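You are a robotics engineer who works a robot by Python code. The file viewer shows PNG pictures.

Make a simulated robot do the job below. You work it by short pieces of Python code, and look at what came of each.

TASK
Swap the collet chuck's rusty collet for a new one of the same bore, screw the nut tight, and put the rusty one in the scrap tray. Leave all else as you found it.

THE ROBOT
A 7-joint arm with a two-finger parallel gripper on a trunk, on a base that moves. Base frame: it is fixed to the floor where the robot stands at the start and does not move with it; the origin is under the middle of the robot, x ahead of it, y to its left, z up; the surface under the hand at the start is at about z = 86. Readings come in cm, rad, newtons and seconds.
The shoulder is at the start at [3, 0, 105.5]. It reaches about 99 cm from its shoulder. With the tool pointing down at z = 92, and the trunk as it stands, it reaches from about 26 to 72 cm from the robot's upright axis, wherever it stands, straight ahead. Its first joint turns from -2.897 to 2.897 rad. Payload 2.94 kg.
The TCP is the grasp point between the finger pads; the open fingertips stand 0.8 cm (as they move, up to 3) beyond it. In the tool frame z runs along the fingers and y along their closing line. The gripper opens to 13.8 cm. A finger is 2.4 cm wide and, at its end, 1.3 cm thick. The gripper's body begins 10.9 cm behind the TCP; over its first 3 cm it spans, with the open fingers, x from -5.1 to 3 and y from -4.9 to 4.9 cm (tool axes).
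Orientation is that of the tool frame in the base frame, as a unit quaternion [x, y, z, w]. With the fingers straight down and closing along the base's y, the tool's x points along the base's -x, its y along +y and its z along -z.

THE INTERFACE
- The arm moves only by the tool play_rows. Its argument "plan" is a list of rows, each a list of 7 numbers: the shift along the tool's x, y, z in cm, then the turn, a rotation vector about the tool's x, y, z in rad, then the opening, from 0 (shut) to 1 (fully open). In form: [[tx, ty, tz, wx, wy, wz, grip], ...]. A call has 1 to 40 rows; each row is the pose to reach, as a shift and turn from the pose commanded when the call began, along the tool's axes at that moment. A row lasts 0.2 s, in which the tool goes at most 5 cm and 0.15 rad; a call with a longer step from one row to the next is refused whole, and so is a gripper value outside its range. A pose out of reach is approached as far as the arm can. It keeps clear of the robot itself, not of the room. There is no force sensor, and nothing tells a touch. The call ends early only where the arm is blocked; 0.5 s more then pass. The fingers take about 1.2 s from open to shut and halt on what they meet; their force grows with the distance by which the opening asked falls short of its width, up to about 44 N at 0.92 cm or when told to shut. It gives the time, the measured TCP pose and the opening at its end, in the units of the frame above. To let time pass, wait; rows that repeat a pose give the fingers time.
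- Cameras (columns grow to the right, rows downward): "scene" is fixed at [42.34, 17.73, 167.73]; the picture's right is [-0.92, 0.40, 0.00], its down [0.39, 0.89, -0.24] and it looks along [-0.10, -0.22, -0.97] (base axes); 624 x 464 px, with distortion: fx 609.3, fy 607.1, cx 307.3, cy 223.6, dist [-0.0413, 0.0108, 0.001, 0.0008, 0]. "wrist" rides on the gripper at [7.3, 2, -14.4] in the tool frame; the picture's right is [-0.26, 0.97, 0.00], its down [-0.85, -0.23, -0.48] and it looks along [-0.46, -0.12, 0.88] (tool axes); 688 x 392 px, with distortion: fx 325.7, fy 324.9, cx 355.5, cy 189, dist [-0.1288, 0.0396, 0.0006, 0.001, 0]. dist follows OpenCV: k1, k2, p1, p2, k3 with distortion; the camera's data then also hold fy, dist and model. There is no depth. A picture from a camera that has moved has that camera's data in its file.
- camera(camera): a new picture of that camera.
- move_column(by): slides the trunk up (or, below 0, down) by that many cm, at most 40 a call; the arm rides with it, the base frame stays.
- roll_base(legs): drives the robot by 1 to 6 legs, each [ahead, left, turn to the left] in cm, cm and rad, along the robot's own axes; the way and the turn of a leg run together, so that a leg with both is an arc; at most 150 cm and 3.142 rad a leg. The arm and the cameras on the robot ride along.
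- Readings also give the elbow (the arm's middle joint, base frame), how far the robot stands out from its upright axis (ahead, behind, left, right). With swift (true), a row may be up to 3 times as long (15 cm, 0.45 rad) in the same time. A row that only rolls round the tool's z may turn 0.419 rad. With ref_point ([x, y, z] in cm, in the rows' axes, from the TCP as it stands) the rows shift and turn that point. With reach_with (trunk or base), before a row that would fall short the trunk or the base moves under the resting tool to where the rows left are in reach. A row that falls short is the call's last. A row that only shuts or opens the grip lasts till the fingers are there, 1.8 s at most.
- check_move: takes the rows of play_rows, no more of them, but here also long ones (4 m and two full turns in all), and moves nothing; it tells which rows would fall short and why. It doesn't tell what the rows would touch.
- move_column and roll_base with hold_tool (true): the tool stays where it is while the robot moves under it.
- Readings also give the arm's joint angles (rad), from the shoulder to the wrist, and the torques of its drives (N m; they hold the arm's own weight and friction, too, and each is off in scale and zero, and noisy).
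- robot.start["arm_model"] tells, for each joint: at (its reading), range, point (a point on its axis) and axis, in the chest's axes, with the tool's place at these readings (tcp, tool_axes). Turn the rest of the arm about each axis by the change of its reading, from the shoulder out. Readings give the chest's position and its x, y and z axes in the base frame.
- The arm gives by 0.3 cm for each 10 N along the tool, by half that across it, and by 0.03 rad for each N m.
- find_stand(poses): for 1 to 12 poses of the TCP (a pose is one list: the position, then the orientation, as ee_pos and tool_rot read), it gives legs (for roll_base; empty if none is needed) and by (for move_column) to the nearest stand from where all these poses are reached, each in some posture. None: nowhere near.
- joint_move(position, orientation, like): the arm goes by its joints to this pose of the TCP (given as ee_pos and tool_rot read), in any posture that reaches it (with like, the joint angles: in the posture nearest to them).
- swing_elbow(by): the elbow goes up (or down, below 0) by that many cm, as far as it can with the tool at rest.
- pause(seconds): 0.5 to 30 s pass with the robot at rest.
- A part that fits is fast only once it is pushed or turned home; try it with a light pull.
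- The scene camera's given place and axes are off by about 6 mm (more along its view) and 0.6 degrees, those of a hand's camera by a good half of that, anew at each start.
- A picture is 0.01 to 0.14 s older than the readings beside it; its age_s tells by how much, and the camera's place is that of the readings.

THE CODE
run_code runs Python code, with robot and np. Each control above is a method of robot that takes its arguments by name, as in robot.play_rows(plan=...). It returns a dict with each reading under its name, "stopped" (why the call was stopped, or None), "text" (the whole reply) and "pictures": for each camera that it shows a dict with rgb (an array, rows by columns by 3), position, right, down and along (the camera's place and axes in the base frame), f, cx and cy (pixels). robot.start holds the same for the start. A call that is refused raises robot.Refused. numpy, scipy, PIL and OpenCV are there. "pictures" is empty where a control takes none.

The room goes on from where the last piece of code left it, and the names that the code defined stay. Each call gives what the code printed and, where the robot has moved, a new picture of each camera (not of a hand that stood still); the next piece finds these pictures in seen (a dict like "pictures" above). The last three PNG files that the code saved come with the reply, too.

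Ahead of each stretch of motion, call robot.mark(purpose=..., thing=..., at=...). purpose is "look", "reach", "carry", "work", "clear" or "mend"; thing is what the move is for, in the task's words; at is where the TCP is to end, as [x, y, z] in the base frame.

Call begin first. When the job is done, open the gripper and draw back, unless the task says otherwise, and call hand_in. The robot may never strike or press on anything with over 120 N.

Request:
begin()

```text
The code runs in /workdir/runs/start0.
time_s: 0.0
ee_pos: [43.12, 3.86, 113.64]
tool_rot: [0.0, 1.0, 0.0, 0.0]
finger_gap: 13.81
joint angles: [-0.337, 0.047, -0.25, 1.632, 0.01, 1.463, 0.086]
joint torques: [-1.2, -9.31, -0.4, -8.14, 0.06, -0.15, 0.06]
elbow: [8.09, 0.68, 141.21]
trunk travel left (down, up): [-27.5, 17.9]
robot x, y, heading: [-0.22, 0.02, -0.002]
stands out: [48.2, 28.3, 28.3, 28.3]
chest position: [0.06, -0.02, 105.46]
chest axes: [[1.0, 0.0, 0.0], [0.0, 1.0, 0.0], [0.0, 0.0, 1.0]]
at 0 s; pictures: scene, wrist
```

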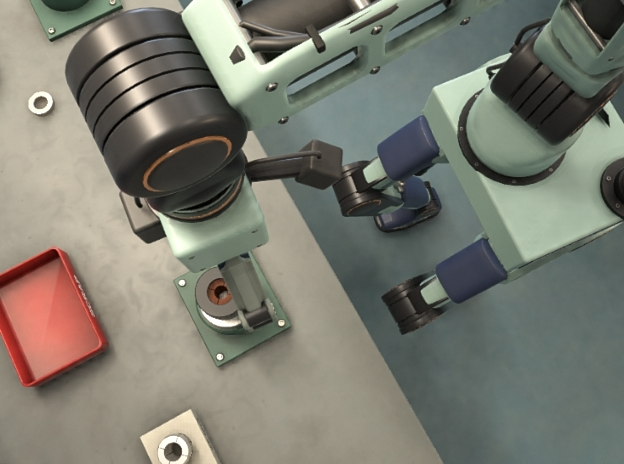

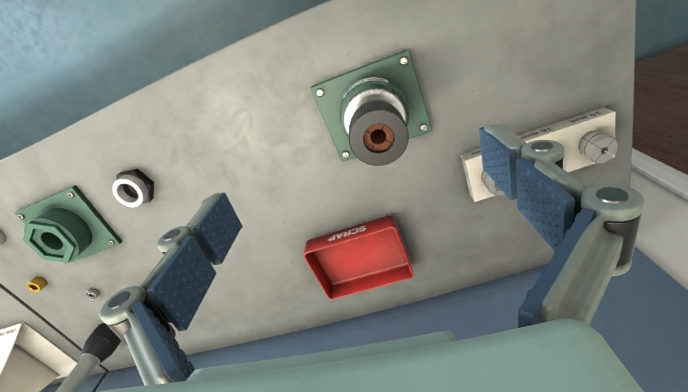

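```python
import numpy as np, cv2
from PIL import Image
s=robot.start
print(s.keys())
for k,v in s.items():
    if k not in('pictures',): print(k, v)
for c,p in s['pictures'].items():
    print(c,{k:v for k,v in p.items() if k!='rgb'})
def up(p,name,box=None,k=3):
    im=Image.fromarray(p['rgb'] if isinstance(p,dict) else p)
    if box: im=im.crop(box)
    im=im.resize((int(im.width*k),int(im.height*k)),Image.LANCZOS); im.save(name)
up(s['pictures']['scene'],'a.png',k=2.5)
up(s['pictures']['wrist'],'b.png',k=2.5)
```

```text
dict_keys(['stopped', 'text', 'time_s', 'ee_pos', 'tool_rot', 'finger_gap', 'joint angles', 'joint torques', 'elbow', 'trunk travel left (down, up)', 'robot x, y, heading', 'stands out', 'chest position', 'chest axes', 'pictures', 'arm_model'])
stopped None
text time_s: 0.0
ee_pos: [43.12, 3.86, 113.64]
tool_rot: [0.0, 1.0, 0.0, 0.0]
finger_gap: 13.81
joint angles: [-0.337, 0.047, -0.25, 1.632, 0.01, 1.463, 0.086]
joint torques: [-1.2, -9.31, -0.4, -8.14, 0.06, -0.15, 0.06]
elbow: [8.09, 0.68, 141.21]
trunk travel left (down, up): [-27.5, 17.9]
robot x, y, heading: [-0.22, 0.02, -0.002]
stands out: [48.2, 28.3, 28.3, 28.3]
chest position: [0.06, -0.02, 105.46]
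chest axes: [[1.0, 0.0, 0.0], [0.0, 1.0, 0.0], [0.0, 0.0, 1.0]]
time_s 0.0
ee_pos [43.12, 3.86, 113.64]
tool_rot [0.0, 1.0, 0.0, 0.0]
finger_gap 13.81
joint angles [-0.337, 0.047, -0.25, 1.632, 0.01, 1.463, 0.086]
joint torques [-1.2, -9.31, -0.4, -8.14, 0.06, -0.15, 0.06]
elbow [8.09, 0.68, 141.21]
trunk travel left (down, up) [-27.5, 17.9]
robot x, y, heading [-0.22, 0.02, -0.002]
stands out [48.2, 28.3, 28.3, 28.3]
chest position [0.06, -0.02, 105.46]
chest axes [[1.0, 0.0, 0.0], [0.0, 1.0, 0.0], [0.0, 0.0, 1.0]]
arm_model {'at': [-0.3372, 0.04782, -0.25028, 1.63276, 0.01117, 1.46189, 0.08552], 'range': [[-2.86234, 2.86234], [-1.46608, 2.05949], [-2.56563, 2.56563], [0.03491, 2.56563], [-2.86234, 2.86234], [-2.00713, 2.00713], [-3.00197, 3.00197]], 'point': [[3.0, 0.0, -14.0], [3.0, 0.0, 0.0], [3.49, 0.17, 10.79], [8.03, 0.86, 35.8], [19.48, 1.89, 37.99], [43.06, 3.92, 35.42], [43.06, 3.92, 28.42]], 'axis': [[0.0, 0.0, -1.0], [-0.3308, 0.9437, 0.0], [0.045, 0.0158, 0.9989], [-0.0871, 0.9961, -0.0118], [0.9905, 0.0853, -0.108], [-0.0859, 0.9963, -0.0007], [0.0008, -0.0006, -1.0]], 'slides': [False, False, False, False, False, False, False], 'tcp': [43.08, 3.91, 8.22], 'tool_axes': [[-1.0, -0.0004, -0.0008], [-0.0004, 1.0, -0.0006], [0.0008, -0.0006, -1.0]]}
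scene {'position': array([ 42.34,  17.73, 167.73]), 'right': array([-0.9176,  0.3975,  0.    ]), 'down': array([ 0.3857,  0.8904, -0.2417]), 'along': array([-0.0961, -0.2218, -0.9704]), 'f': 609.3, 'cx': 307.3, 'cy': 223.6, 'fy': 607.1, 'dist': array([-0.0413,  0.0108,  0.001 ,  0.0008,  0.    ]), 'model': 'radial', 'age_s': 0.091}
wrist {'position': array([ 35.6 ,   5.77, 128.23]), 'right': array([ 0.2609,  0.9654, -0.0014]), 'down': array([ 0.8491, -0.2288,  0.4761]), 'along': array([ 0.4594, -0.1254, -0.8793]), 'f': 325.7, 'cx': 355.5, 'cy': 189.0, 'fy': 324.9, 'dist': array([-0.1288,  0.0396,  0.0006,  0.001 ,  0.    ]), 'model': 'radial', 'age_s': 0.079}
at 0 s; pictures: a.png, b.png
```

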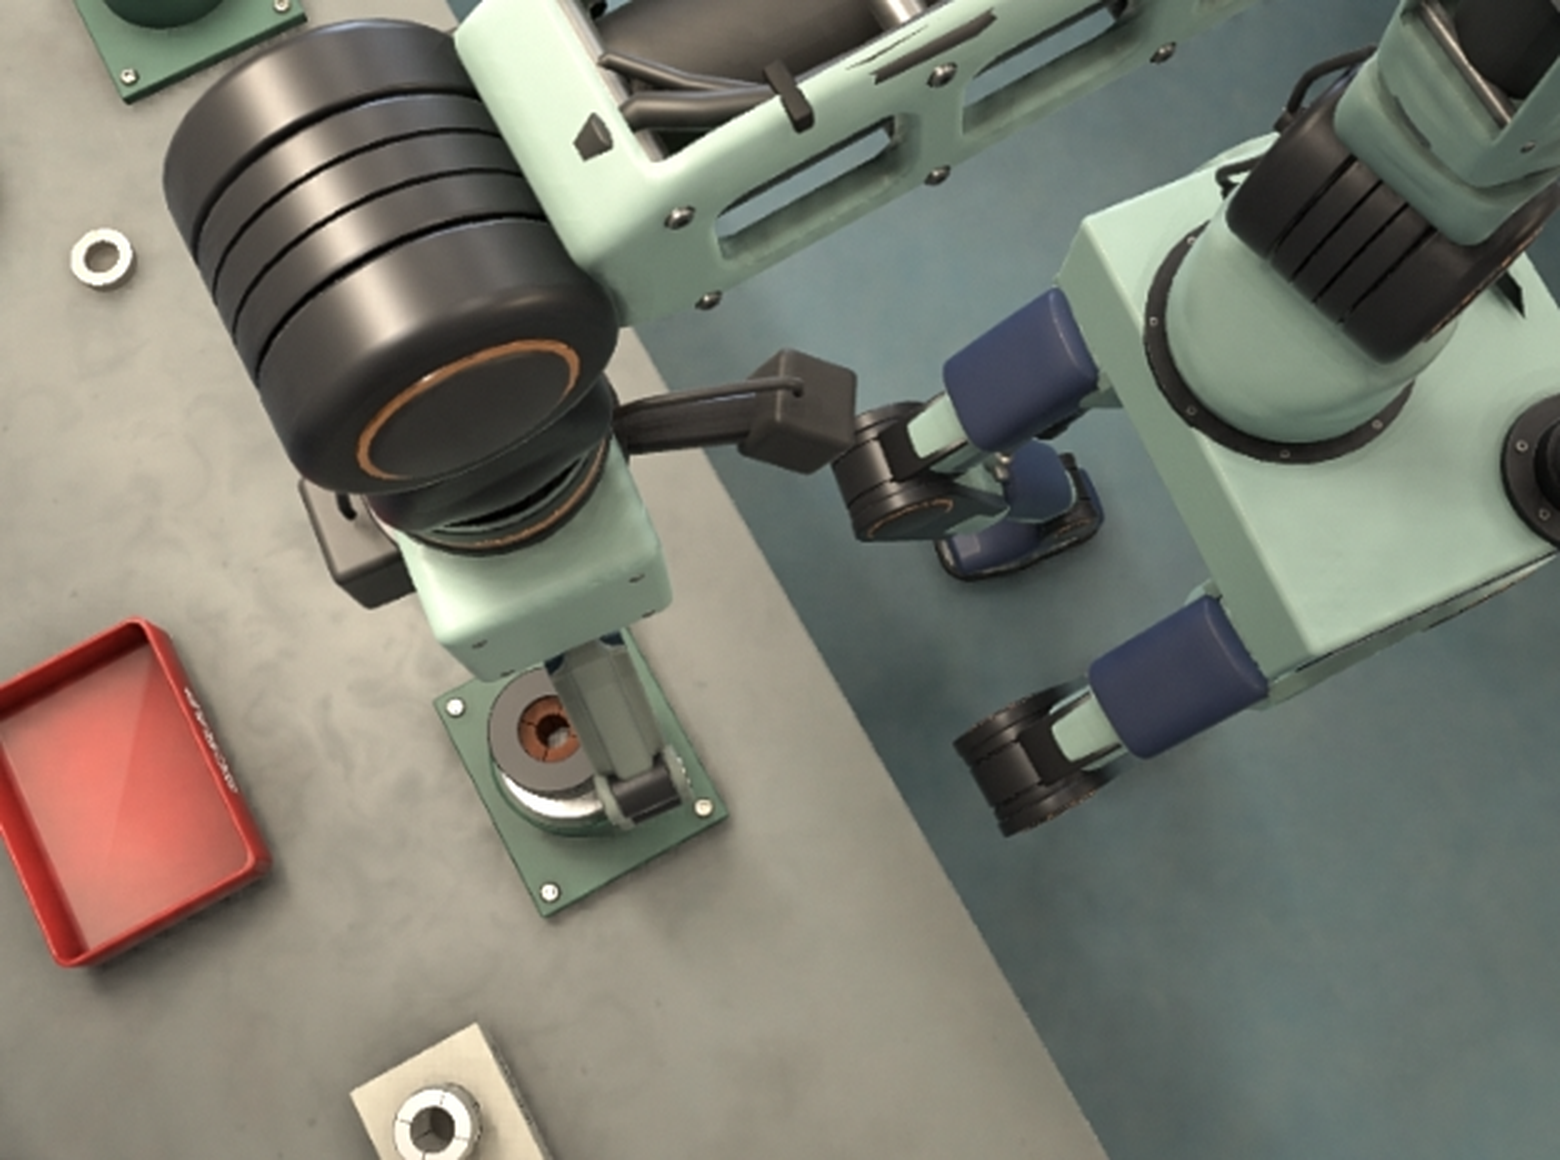

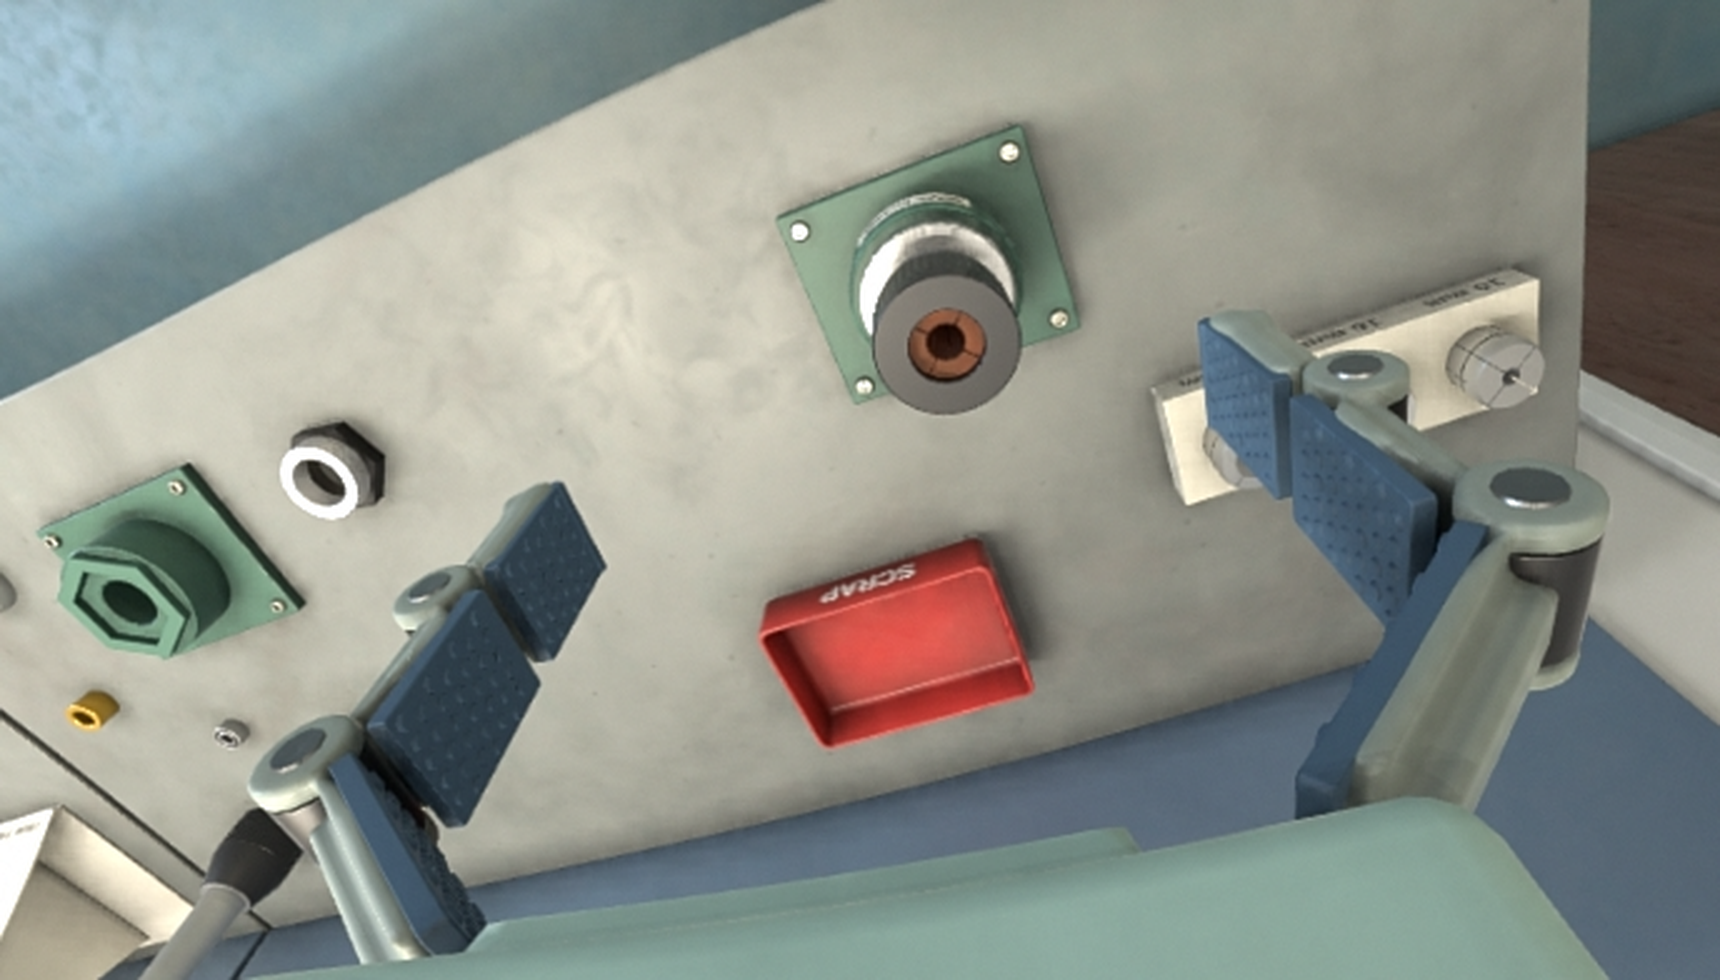

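```python
W0=s['pictures']['wrist']; S0=s['pictures']['scene']
up(W0,'a.png',box=(300,40,450,180),k=8)
up(W0,'b.png',box=(450,90,640,220),k=7)
up(S0,'c.png',box=(130,240,310,464),k=5)
```

```text
at 0 s; pictures: a.png, b.png, c.png
```

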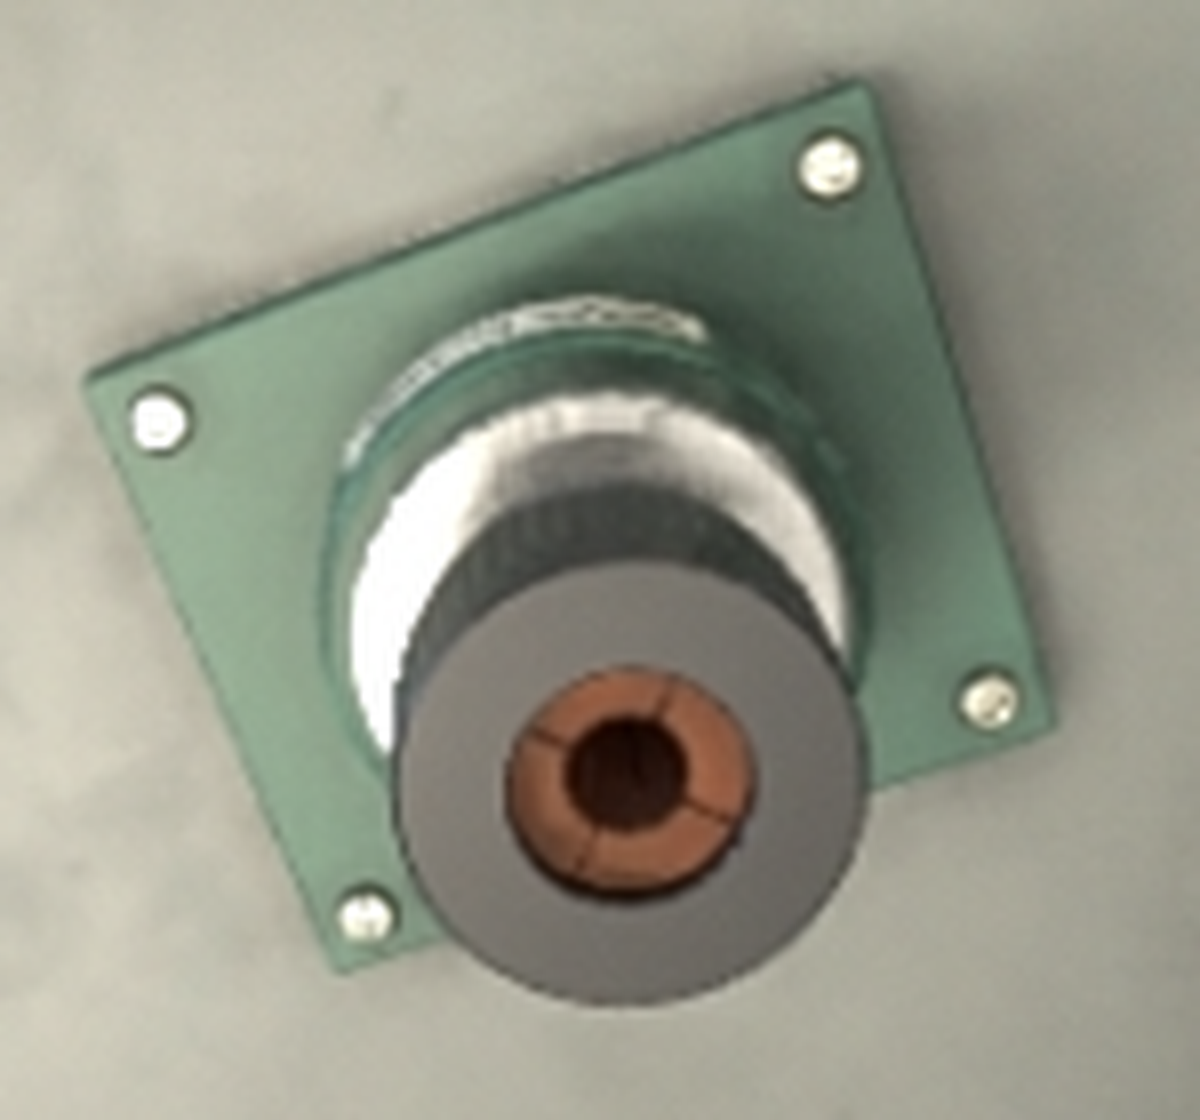

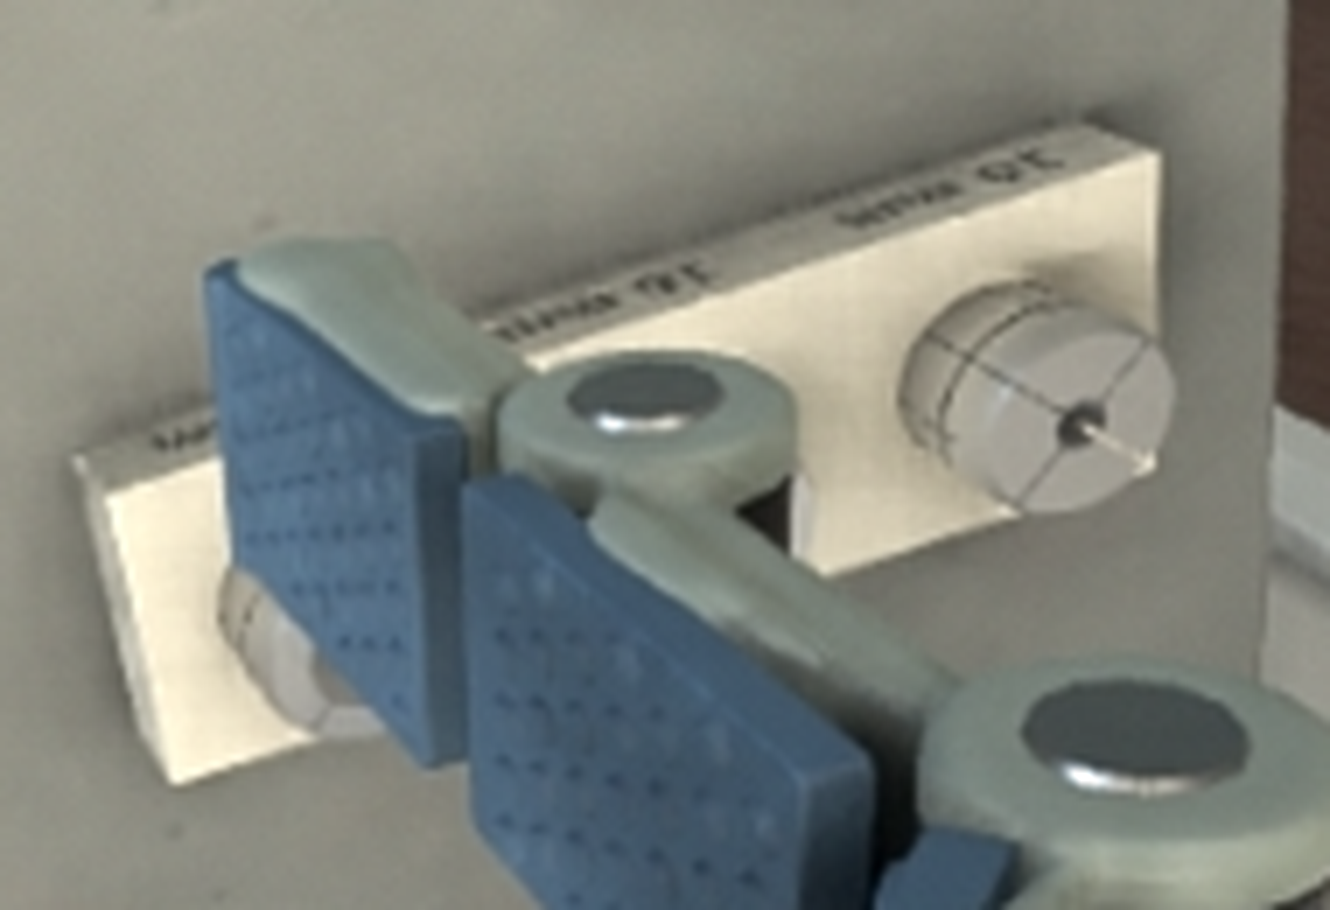

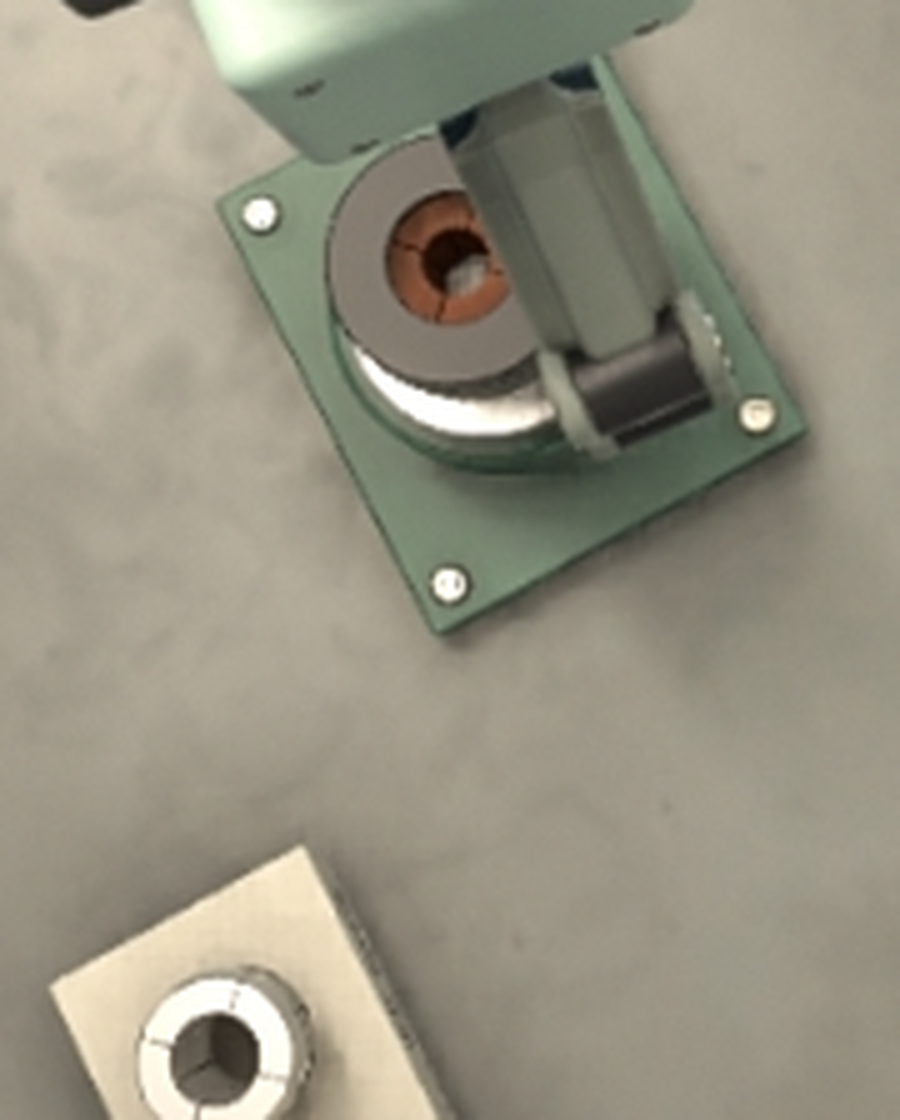

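```python
from scipy.spatial.transform import Rotation as Rot
from scipy.optimize import least_squares
def Kof(p): return np.array([[p['f'],0,p['cx']],[0,p['fy'],p['cy']],[0,0,1.]])
def Rof(p):
    R=np.array([p['right'],p['down'],p['along']]).T
    u,_,vt=np.linalg.svd(R); return u@vt
def ray(p,uv):
    n=cv2.undistortPointsIter(np.array(uv,float).reshape(-1,1,2),Kof(p),np.array(p['dist']),None,None,(cv2.TERM_CRITERIA_COUNT|cv2.TERM_CRITERIA_EPS,50,1e-10)).reshape(-1,2)
    d=np.c_[n,np.ones(len(n))]@Rof(p).T
    d/=np.linalg.norm(d,axis=1)[:,None]
    return d
def onz(p,uv,z):
    d=ray(p,uv); o=np.array(p['position']); t=(z-o[2])/d[:,2]
    r=o+d*t[:,None]
    return r[0] if np.ndim(uv)==1 else r
def proj(p,X):
    X=np.atleast_2d(X).astype(float)
    c=(X-np.array(p['position']))@Rof(p)
    uv,_=cv2.projectPoints(c.reshape(-1,1,3),np.zeros(3),np.zeros(3),Kof(p),np.array(p['dist']))
    return uv.reshape(-1,2)
def tri(obs):
    A=np.zeros((3,3));b=np.zeros(3);L=[]
    for p,uv in obs:
        d=ray(p,uv)[0];o=np.array(p['position']);M=np.eye(3)-np.outer(d,d);A+=M;b+=M@o;L.append((M,o))
    X=np.linalg.solve(A,b)
    return X,[round(float(np.linalg.norm(M@(X-o))),2) for M,o in L]
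np.set_printoptions(precision=3,suppress=True,linewidth=150)
def wz(u,v): return (300+u/8-.5,40+v/8-.5)
def sz(u,v): return (130+u/5-.5,240+v/5-.5)
print('bolt far right(-y)',tri([(W0,wz(365,915)),(S0,sz(261,214))]))
print('bolt far left',tri([(W0,wz(990,700)),(S0,sz(449,584))]))
print('bolt near left',tri([(W0,wz(830,165)),(S0,sz(757,414))]))
print('nut centre',tri([(W0,wz(631,785)),(S0,sz(455,257))]))
print('collet centre',tri([(W0,wz(627,773)),(S0,sz(457,260))]))
def wb(u,v): return (450+u/7-.5,90+v/7-.5)
print('rack near corner',tri([(W0,wb(108,492)),(S0,sz(303,847))]))
print('rack far corner',tri([(W0,wb(177,783)),(S0,sz(52,990))]))
im=Image.fromarray(W0['rgb']).crop((450,90,640,220)).rotate(180).resize((1330,910),Image.LANCZOS); im.save('a.png')
im=Image.fromarray(W0['rgb']).crop((335,65,415,105)).rotate(180).resize((1280,640),Image.LANCZOS); im.save('b.png')
```

```text
bolt far right(-y) (array([53.625, -0.963, 81.659]), [0.16, 0.16])
bolt far left (array([52.08 , 11.087, 83.327]), [0.41, 0.41])
bolt near left (array([42.453, 10.164, 83.4  ]), [0.52, 0.52])
nut centre (array([47.905,  4.775, 94.407]), [0.29, 0.29])
collet centre (array([47.934,  4.752, 93.805]), [0.29, 0.29])
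rack near corner (array([57.887, 15.993, 85.054]), [0.39, 0.39])
rack far corner (array([65.172, 16.743, 85.304]), [0.32, 0.32])
at 0 s; pictures: a.png, b.png
```

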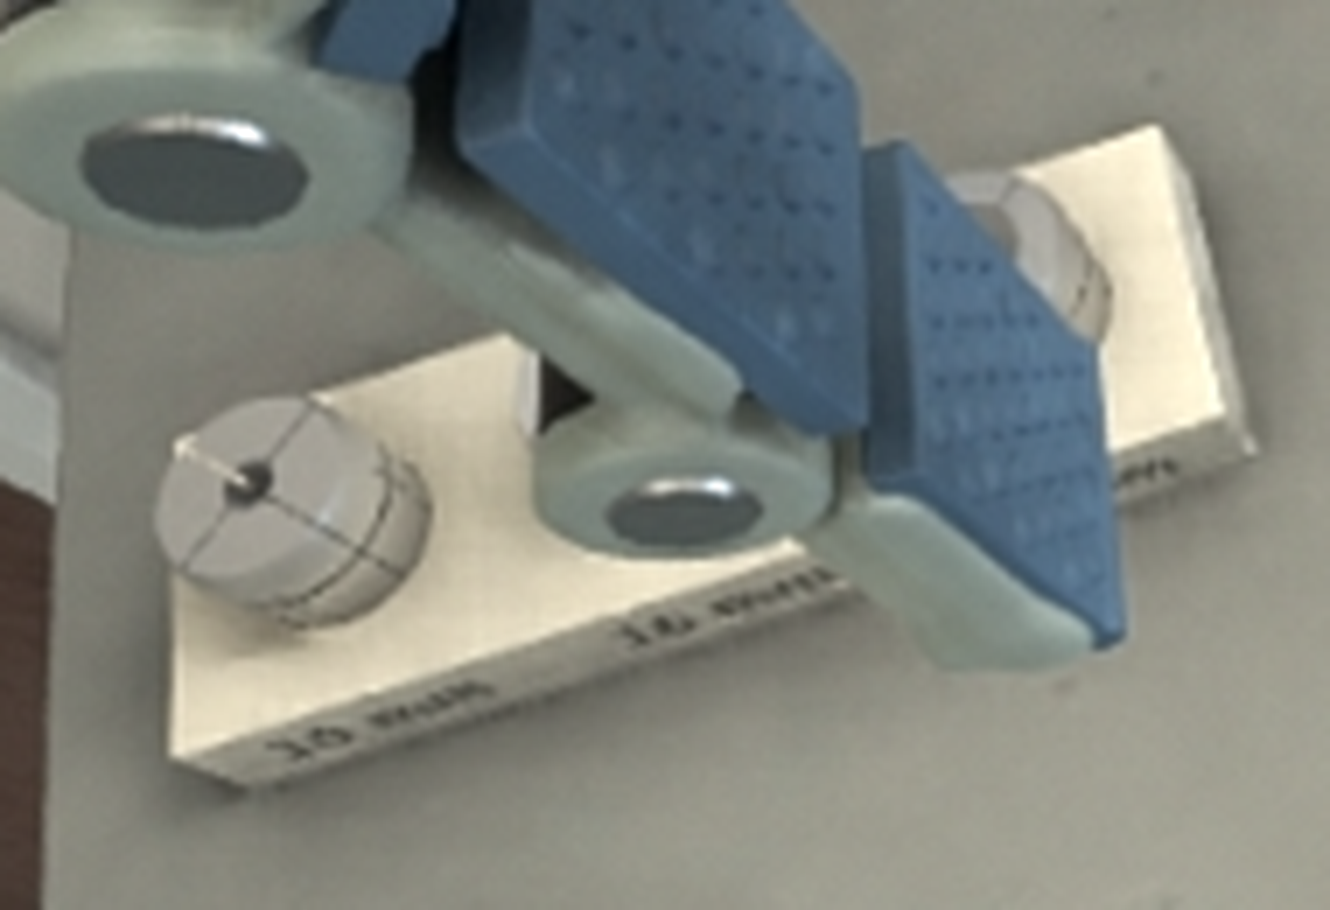

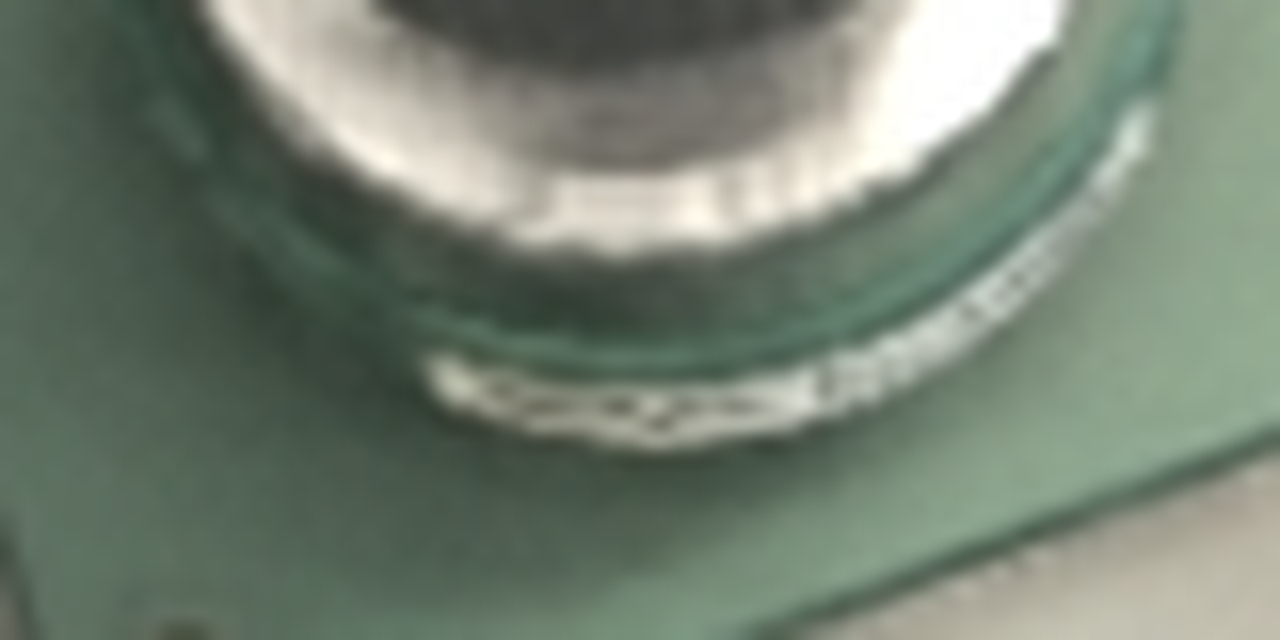

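```python
for z in (85,86,87):
    print(z,'wrist bolts',onz(W0,[wz(365,915),wz(990,700),wz(830,165),wz(160,422)],z+0.9)[:,:2].round(2).tolist())
    print(z,'scene bolts',onz(S0,[sz(261,214),sz(449,584),sz(757,414)],z+0.9)[:,:2].round(2).tolist())
B=onz(W0,[wz(365,915),wz(990,700),wz(830,165),wz(160,422)],86.9); print(B.mean(0))
for z in (94,95,96,97,98,99):
    P=onz(W0,[wz(631,785),wz(392,790),wz(868,775),wz(567,775),wz(688,770)],z)
    print(z,P[0],np.linalg.norm(P[1]-P[2]),np.linalg.norm(P[3]-P[4]),onz(S0,sz(455,257),z))
print('tray',onz(W0,np.array([(762,635),(985,566),(1033,688),(828,746)])/2.5,89))
print('tray scene',onz(S0,np.array([(143,620),(270,868),(65,965)])/2.5,89))
print('rack',onz(W0,[wb(108,492),wb(177,783),wb(1160,155)],88.5), onz(W0,wb(1083,425),91), onz(S0,sz(215,1057),91))
r=robot.check_move(plan=[[-4.5,1.3,8,0,0,1.4,0.7],[-4.5,1.3,12,0,0,2.7,0.7]]); print(r['text'])
```

```text
85 wrist bolts [[51.93, -0.21], [50.87, 11.06], [41.66, 10.2], [42.79, -1.04]]
85 scene bolts [[53.12, -0.2], [52.04, 10.99], [42.87, 10.1]]
86 wrist bolts [[51.54, -0.07], [50.51, 10.94], [41.52, 10.09], [42.62, -0.88]]
86 scene bolts [[52.99, 0.02], [51.92, 11.07], [42.86, 10.19]]
87 wrist bolts [[51.16, 0.08], [50.15, 10.81], [41.38, 9.99], [42.45, -0.72]]
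87 scene bolts [[52.85, 0.24], [51.81, 11.15], [42.85, 10.28]]
[46.547  5.021 86.9  ]
94 [47.891  5.016 94.   ] 6.5794619336298235 1.6681671649478627 [48.08   4.444 94.   ]
95 [47.532  5.038 95.   ] 6.387248613921093 1.6194330964422283 [48.003  4.624 95.   ]
96 [47.173  5.06  96.   ] 6.195035294212361 1.5706990279365949 [47.925  4.804 96.   ]
97 [46.814  5.082 97.   ] 6.002821974503635 1.5219649594309606 [47.847  4.984 97.   ]
98 [46.455  5.104 98.   ] 5.810608654794903 1.4732308909253253 [47.769  5.165 98.   ]
99 [46.096  5.126 99.   ] 5.618395335086173 1.4244968224196901 [47.691  5.345 99.   ]
tray [[ 65.139 -10.418  89.   ]
 [ 63.591   3.992  89.   ]
 [ 73.912   5.05   89.   ]
 [ 75.553  -9.386  89.   ]]
tray scene [[ 66.362 -10.411  89.   ]
 [ 64.338   4.575  89.   ]
 [ 75.549   5.047  89.   ]]
rack [[55.855 15.435 88.5  ]
 [62.774 16.152 88.5  ]
 [54.009 36.13  88.5  ]] [57.891 33.228 91.   ] [60.693 19.549 91.   ]
every row is in reach
at 0 s; pictures: scene, wrist
```

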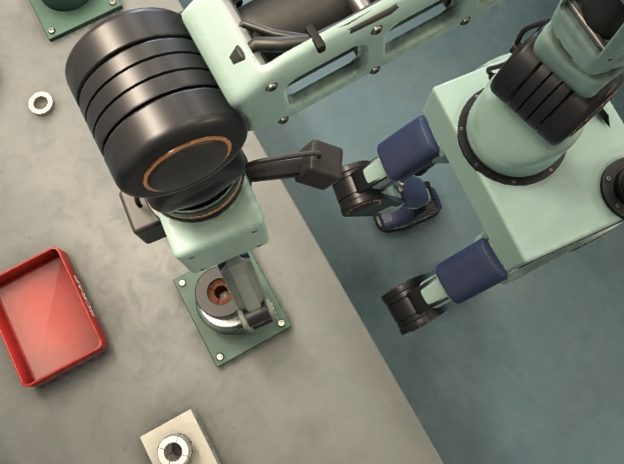

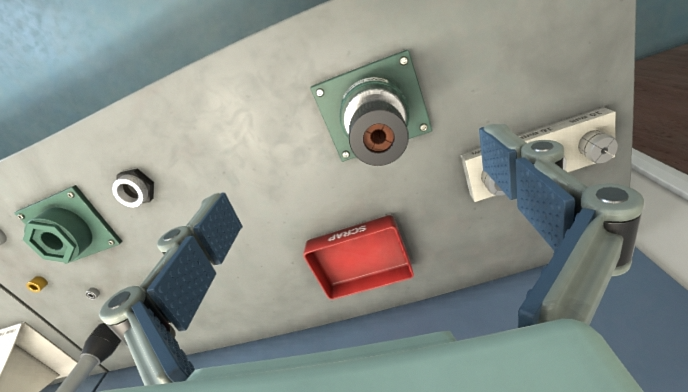

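```python
R0=Rot.from_quat([0,1,0,0])
cmd={'p':np.array([43.13,3.87,113.65]),'roll':0.0,'g':1.0}
log=[]; views=[]
def Rr(roll): return R0*Rot.from_rotvec([0,0,roll])
def brief(r):
    R=Rot.from_quat(r['tool_rot']); e=(Rr(cmd['roll']).inv()*R).as_rotvec()
    print('t',r['time_s'],'stop',r['stopped'],'pos',r['ee_pos'],'cmd',cmd['p'].round(2),'roll',round(cmd['roll'],3),'rot err',e.round(4),'gap',r['finger_gap'])
    print('   q',r['joint angles'],'tau',r['joint torques'])
def rows_for(path):
    # path: list of (pos, roll, grip), absolute
    Rc=Rr(cmd['roll']); out=[]
    for p,ro,g in path:
        t=Rc.inv().apply(np.array(p,float)-cmd['p'])
        d=ro-cmd['roll']
        out.append([*map(float,t),0.,0.,float(d),float(g)])
    return out
def play(path,**kw):
    r=robot.play_rows(plan=rows_for(path),**kw)
    p,ro,g=path[-1]; cmd.update(p=np.array(p,float),roll=ro,g=g)
    log.append(r); brief(r); return r
def seg(a,b,vp=3.5,vr=0.14,n=None,ease=True):
    pa,ra,ga=a; pb,rb,gb=b; pa=np.array(pa,float); pb=np.array(pb,float)
    k=1.5 if ease else 1.0
    if n is None: n=max(1,int(np.ceil(k*max(np.linalg.norm(pb-pa)/vp,abs(rb-ra)/vr)-1e-9)))
    out=[]
    for i in range(1,n+1):
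        u=i/n
        if ease: u=u*u*(3-2*u)
        out.append((pa+(pb-pa)*u,ra+(rb-ra)*u,ga+(gb-ga)*u))
    return out
def cur(): return (cmd['p'].copy(),cmd['roll'],cmd['g'])
def snap(tag):
    r=robot.camera(camera='wrist'); p=r['pictures']['wrist']; p['ee']=np.array(r['ee_pos']); p['quat']=np.array(r['tool_rot']); p['tag']=tag; p['gap']=r['finger_gap']; p['cmd']=cur()
    views.append(p); return p
W0['ee']=np.array(s['ee_pos']); W0['quat']=np.array(s['tool_rot']); W0['tag']='start'; W0['cmd']=cur(); views.append(W0)
robot.mark(purpose='reach',thing='collet nut',at=[46.7,5.1,96.5])
r=play(seg(cur(),([45.5,4.7,108.5],1.4,0.8),vr=0.145,ease=False))
print(r['text']); print(r['pictures'].keys())
W1=snap('in1'); up(W1,'a.png',k=2.5)
```

```text
t 2.5 stop None pos [45.46, 4.69, 108.51] cmd [ 45.5   4.7 108.5] roll 1.4 rot err [0.003 0.    0.005] gap 11.04
   q [-0.377, 0.134, -0.297, 1.686, 0.04, 1.332, 1.478] tau [-0.49, -11.2, -0.82, -8.26, 0.09, -0.11, 0.06]
time_s: 2.5
ee_pos: [45.46, 4.69, 108.51]
tool_rot: [0.646, 0.763, -0.001, -0.001]
finger_gap: 11.04
joint angles: [-0.377, 0.134, -0.297, 1.686, 0.04, 1.332, 1.478]
joint torques: [-0.49, -11.2, -0.82, -8.26, 0.09, -0.11, 0.06]
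elbow: [10.64, 1.67, 140.81]
joints allow a turn about the tool's z of: [1.571, -4.538]
trunk travel left (down, up): [-27.5, 17.9]
robot x, y, heading: [-0.22, 0.02, -0.002]
stands out: [53.4, 28.3, 28.3, 28.3]
chest position: [0.05, -0.02, 105.46]
chest axes: [[1.0, 0.0, 0.0001], [0.0, 1.0, 0.0001], [-0.0001, -0.0001, 1.0]]
dict_keys([])
Traceback (most recent call last):
  File "code5", line 40, in <module>
    W1=snap('in1'); up(W1,'a.png',k=2.5)
  File "code5", line 34, in snap
    r=robot.camera(camera='wrist'); p=r['pictures']['wrist']; p['ee']=np.array(r['ee_pos']); p['quat']=np.array(r['tool_rot']); p['tag']=tag; p['gap']=r['finger_gap']; p['cmd']=cur()
                                                                               ~^^^^^^^^^^
KeyError: 'ee_pos'
at 2 s; pictures: scene, wrist
```

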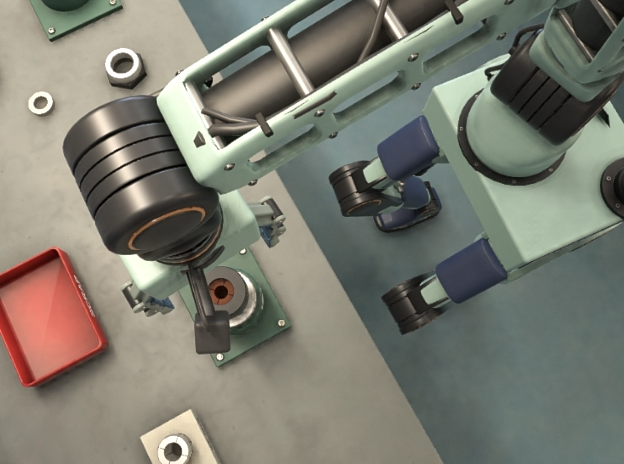

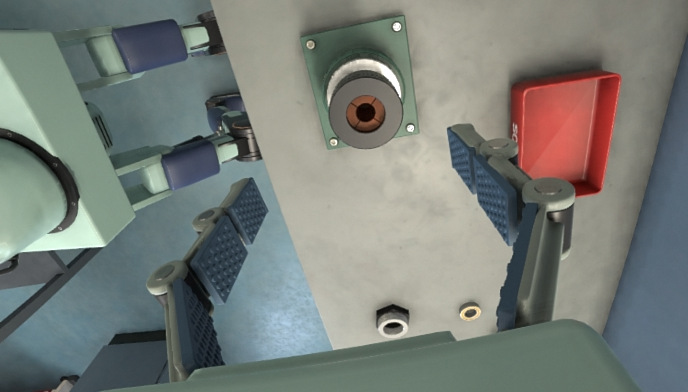

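```python
def snap(tag):
    r=robot.camera(camera='wrist'); p=dict(r['pictures']['wrist']); l=log[-1]
    p['ee']=np.array(l['ee_pos']); p['quat']=np.array(l['tool_rot']); p['tag']=tag; p['gap']=l['finger_gap']; p['cmd']=cur()
    views.append(p); return p
W1=snap('in1'); print({k:v for k,v in W1.items() if k!='rgb'})
S1=seen['scene']
up(W1,'a.png',box=(290,5,430,160),k=8)
up(S1,'b.png',box=(160,230,310,380),k=7)
```

```text
{'position': array([ 46.1 ,  12.18, 122.94]), 'right': array([ 0.995, -0.099, -0.001]), 'down': array([-0.087, -0.875,  0.476]), 'along': array([-0.048, -0.474, -0.879]), 'f': 325.7, 'cx': 355.5, 'cy': 189.0, 'fy': 324.9, 'dist': array([-0.129,  0.04 ,  0.001,  0.001,  0.   ]), 'model': 'radial', 'age_s': 0.071, 'ee': array([ 45.46,   4.69, 108.51]), 'quat': array([ 0.646,  0.763, -0.001, -0.001]), 'tag': 'in1', 'gap': 11.04, 'cmd': (array([ 45.5,   4.7, 108.5]), 1.4, 0.8)}
at 2 s; pictures: a.png, b.png
```

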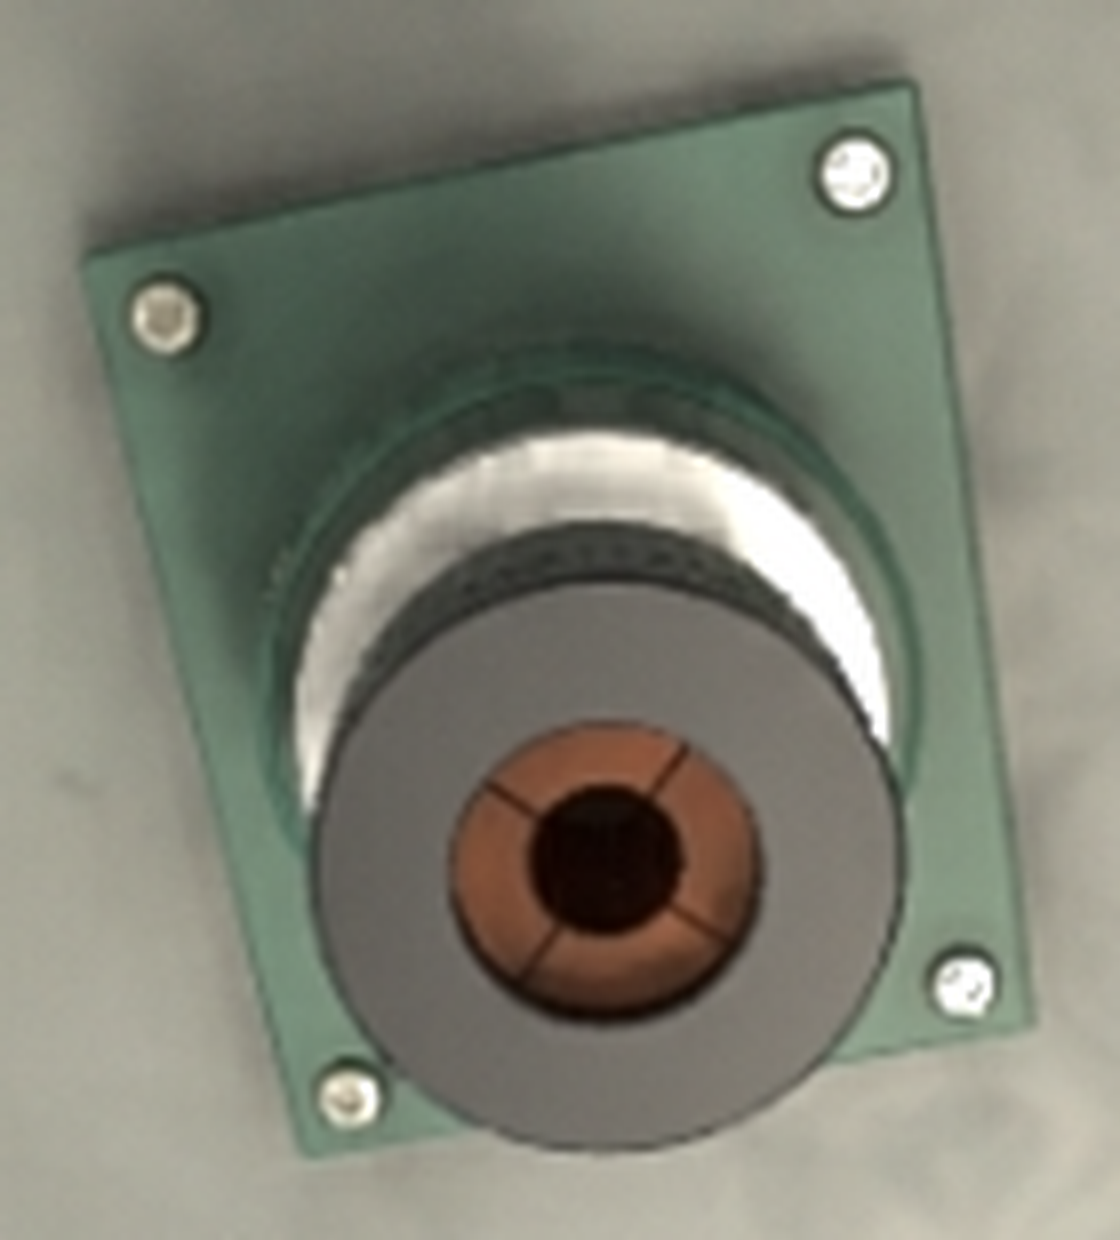

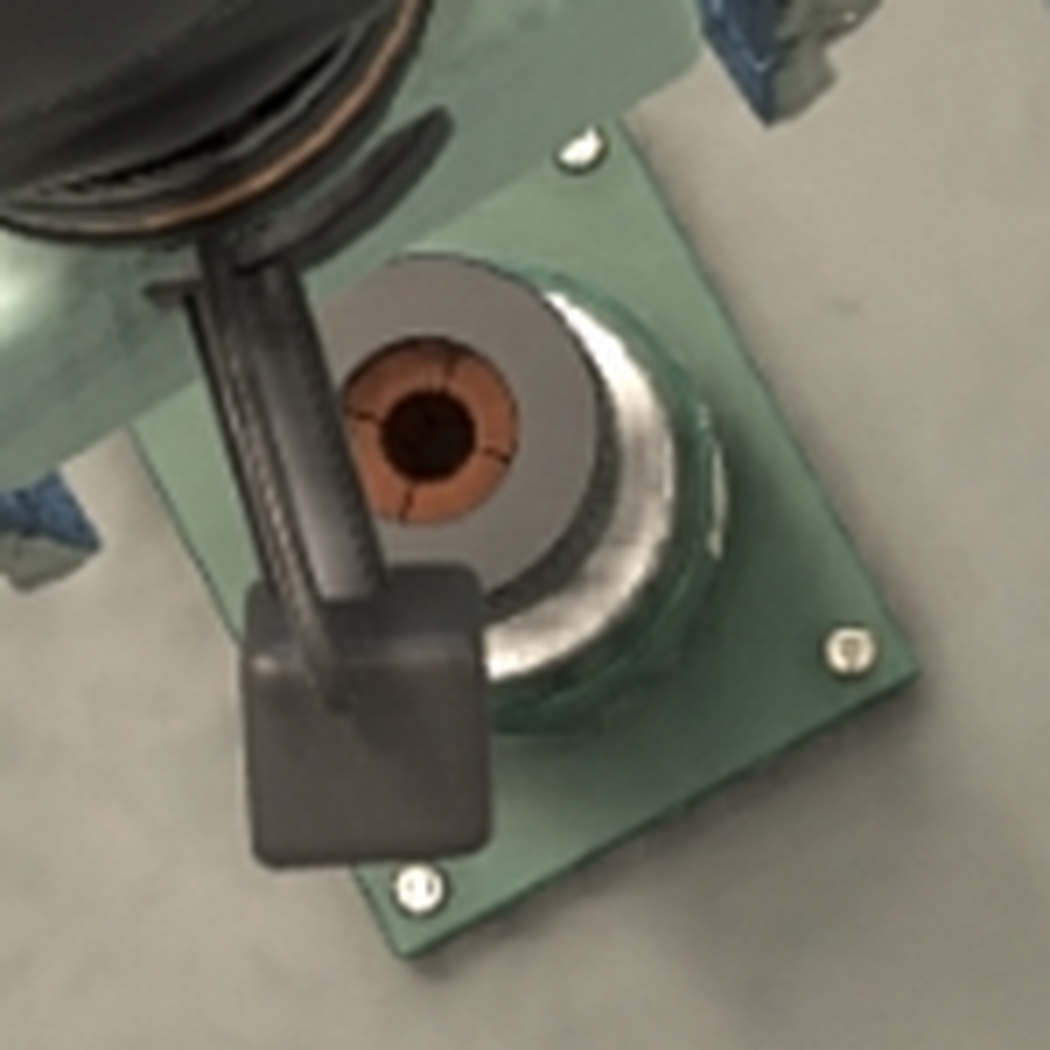

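```python
def w1(u,v): return (290+u/8-.5,5+v/8-.5)
for p in (W0,W1,dict(seen['wrist'],ee=W1['ee'],quat=W1['quat'])):
    R=Rot.from_quat(p['quat']); print(R.inv().apply(np.array(p['position'])-p['ee']), (R.inv()*Rot.from_matrix(Rof(p))).as_rotvec())
F={'b_fr':[(W0,wz(365,915)),(W1,w1(963,985))],
   'b_fl':[(W0,wz(990,700)),(W1,w1(855,175))],
   'b_nl':[(W0,wz(830,165)),(W1,w1(166,318))],
   'b_nr':[(W0,wz(160,422)),(W1,w1(350,1096))],
   'nut':[(W0,wz(631,785)),(W1,w1(607,870))],
   'col':[(W0,wz(627,773)),(W1,w1(606,860))],
   'c_nl':[(W0,wz(866,84)),(W1,w1(82,262))],
   'c_nr':[(W0,wz(84,383)),(W1,w1(305,1160))],
   'c_fr':[(W0,wz(340,975)),(W1,w1(1036,1025))],
   'c_fl':[(W0,wz(1057,727)),(W1,w1(914,84))]}
for k,v in F.items(): print(k,tri(v))
```

```text
[  7.52   1.91 -14.59] [-0.346 -0.455  1.792]
[  7.285   1.826 -14.434] [-0.349 -0.452  1.794]
[  7.285   1.826 -14.434] [-0.349 -0.452  1.794]
b_fr (array([51.215,  0.157, 87.389]), [0.19, 0.19])
b_fl (array([50.156, 10.998, 87.606]), [0.18, 0.18])
b_nl (array([41.339, 10.166, 87.586]), [0.17, 0.17])
b_nr (array([42.372, -0.59 , 87.628]), [0.21, 0.21])
nut (array([46.277,  5.252, 98.172]), [0.18, 0.18])
col (array([46.277,  5.23 , 97.718]), [0.18, 0.18])
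c_nl (array([40.353, 10.951, 87.407]), [0.17, 0.17])
c_nr (array([41.541, -1.612, 87.299]), [0.19, 0.19])
c_fr (array([52.283, -0.615, 87.122]), [0.18, 0.18])
c_fl (array([50.959, 12.006, 87.427]), [0.17, 0.17])
at 2 s; pictures: none, as the robot has not moved
```

```python
r=play(seg(cur(),([46.4,5.2,103.0],2.75,0.62),vr=0.145,ease=False))
print(r['text'])
W2=snap('in2'); print({k:v for k,v in W2.items() if k!='rgb'}); up(W2,'a.png',k=2.5)
```

```text
t 4.9 stop None pos [46.49, 5.32, 103.04] cmd [ 46.4   5.2 103. ] roll 2.75 rot err [-0.002 -0.002  0.005] gap 8.59
   q [-0.469, 0.204, -0.398, 1.765, 0.082, 1.192, 2.801] tau [-1.03, -11.46, -0.54, -7.68, -0.05, -0.2, 0.03]
time_s: 4.9
ee_pos: [46.49, 5.32, 103.04]
tool_rot: [0.981, 0.192, -0.001, 0.001]
finger_gap: 8.59
joint angles: [-0.469, 0.204, -0.398, 1.765, 0.082, 1.192, 2.801]
joint torques: [-1.03, -11.46, -0.54, -7.68, -0.05, -0.2, 0.03]
elbow: [12.85, 3.53, 140.07]
joints allow a turn about the tool's z of: [0.175, -5.934]
trunk travel left (down, up): [-27.5, 17.9]
robot x, y, heading: [-0.22, 0.02, -0.002]
stands out: [56.2, 28.3, 28.3, 28.3]
chest position: [0.06, -0.01, 105.46]
chest axes: [[1.0, 0.0, 0.0], [0.0, 1.0, -0.0001], [0.0, 0.0001, 1.0]]
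{'position': array([ 53.87,   6.2 , 117.59]), 'right': array([ 0.124, -0.992,  0.002]), 'down': array([-0.872, -0.108,  0.478]), 'along': array([-0.474, -0.061, -0.878]), 'f': 325.7, 'cx': 355.5, 'cy': 189.0, 'fy': 324.9, 'dist': array([-0.129,  0.04 ,  0.001,  0.001,  0.   ]), 'model': 'radial', 'age_s': 0.074, 'ee': array([ 46.49,   5.32, 103.04]), 'quat': array([ 0.981,  0.192, -0.001,  0.001]), 'tag': 'in2', 'gap': 8.59, 'cmd': (array([ 46.4,   5.2, 103. ]), 2.75, 0.62)}
at 5 s; pictures: scene, wrist, a.png
```

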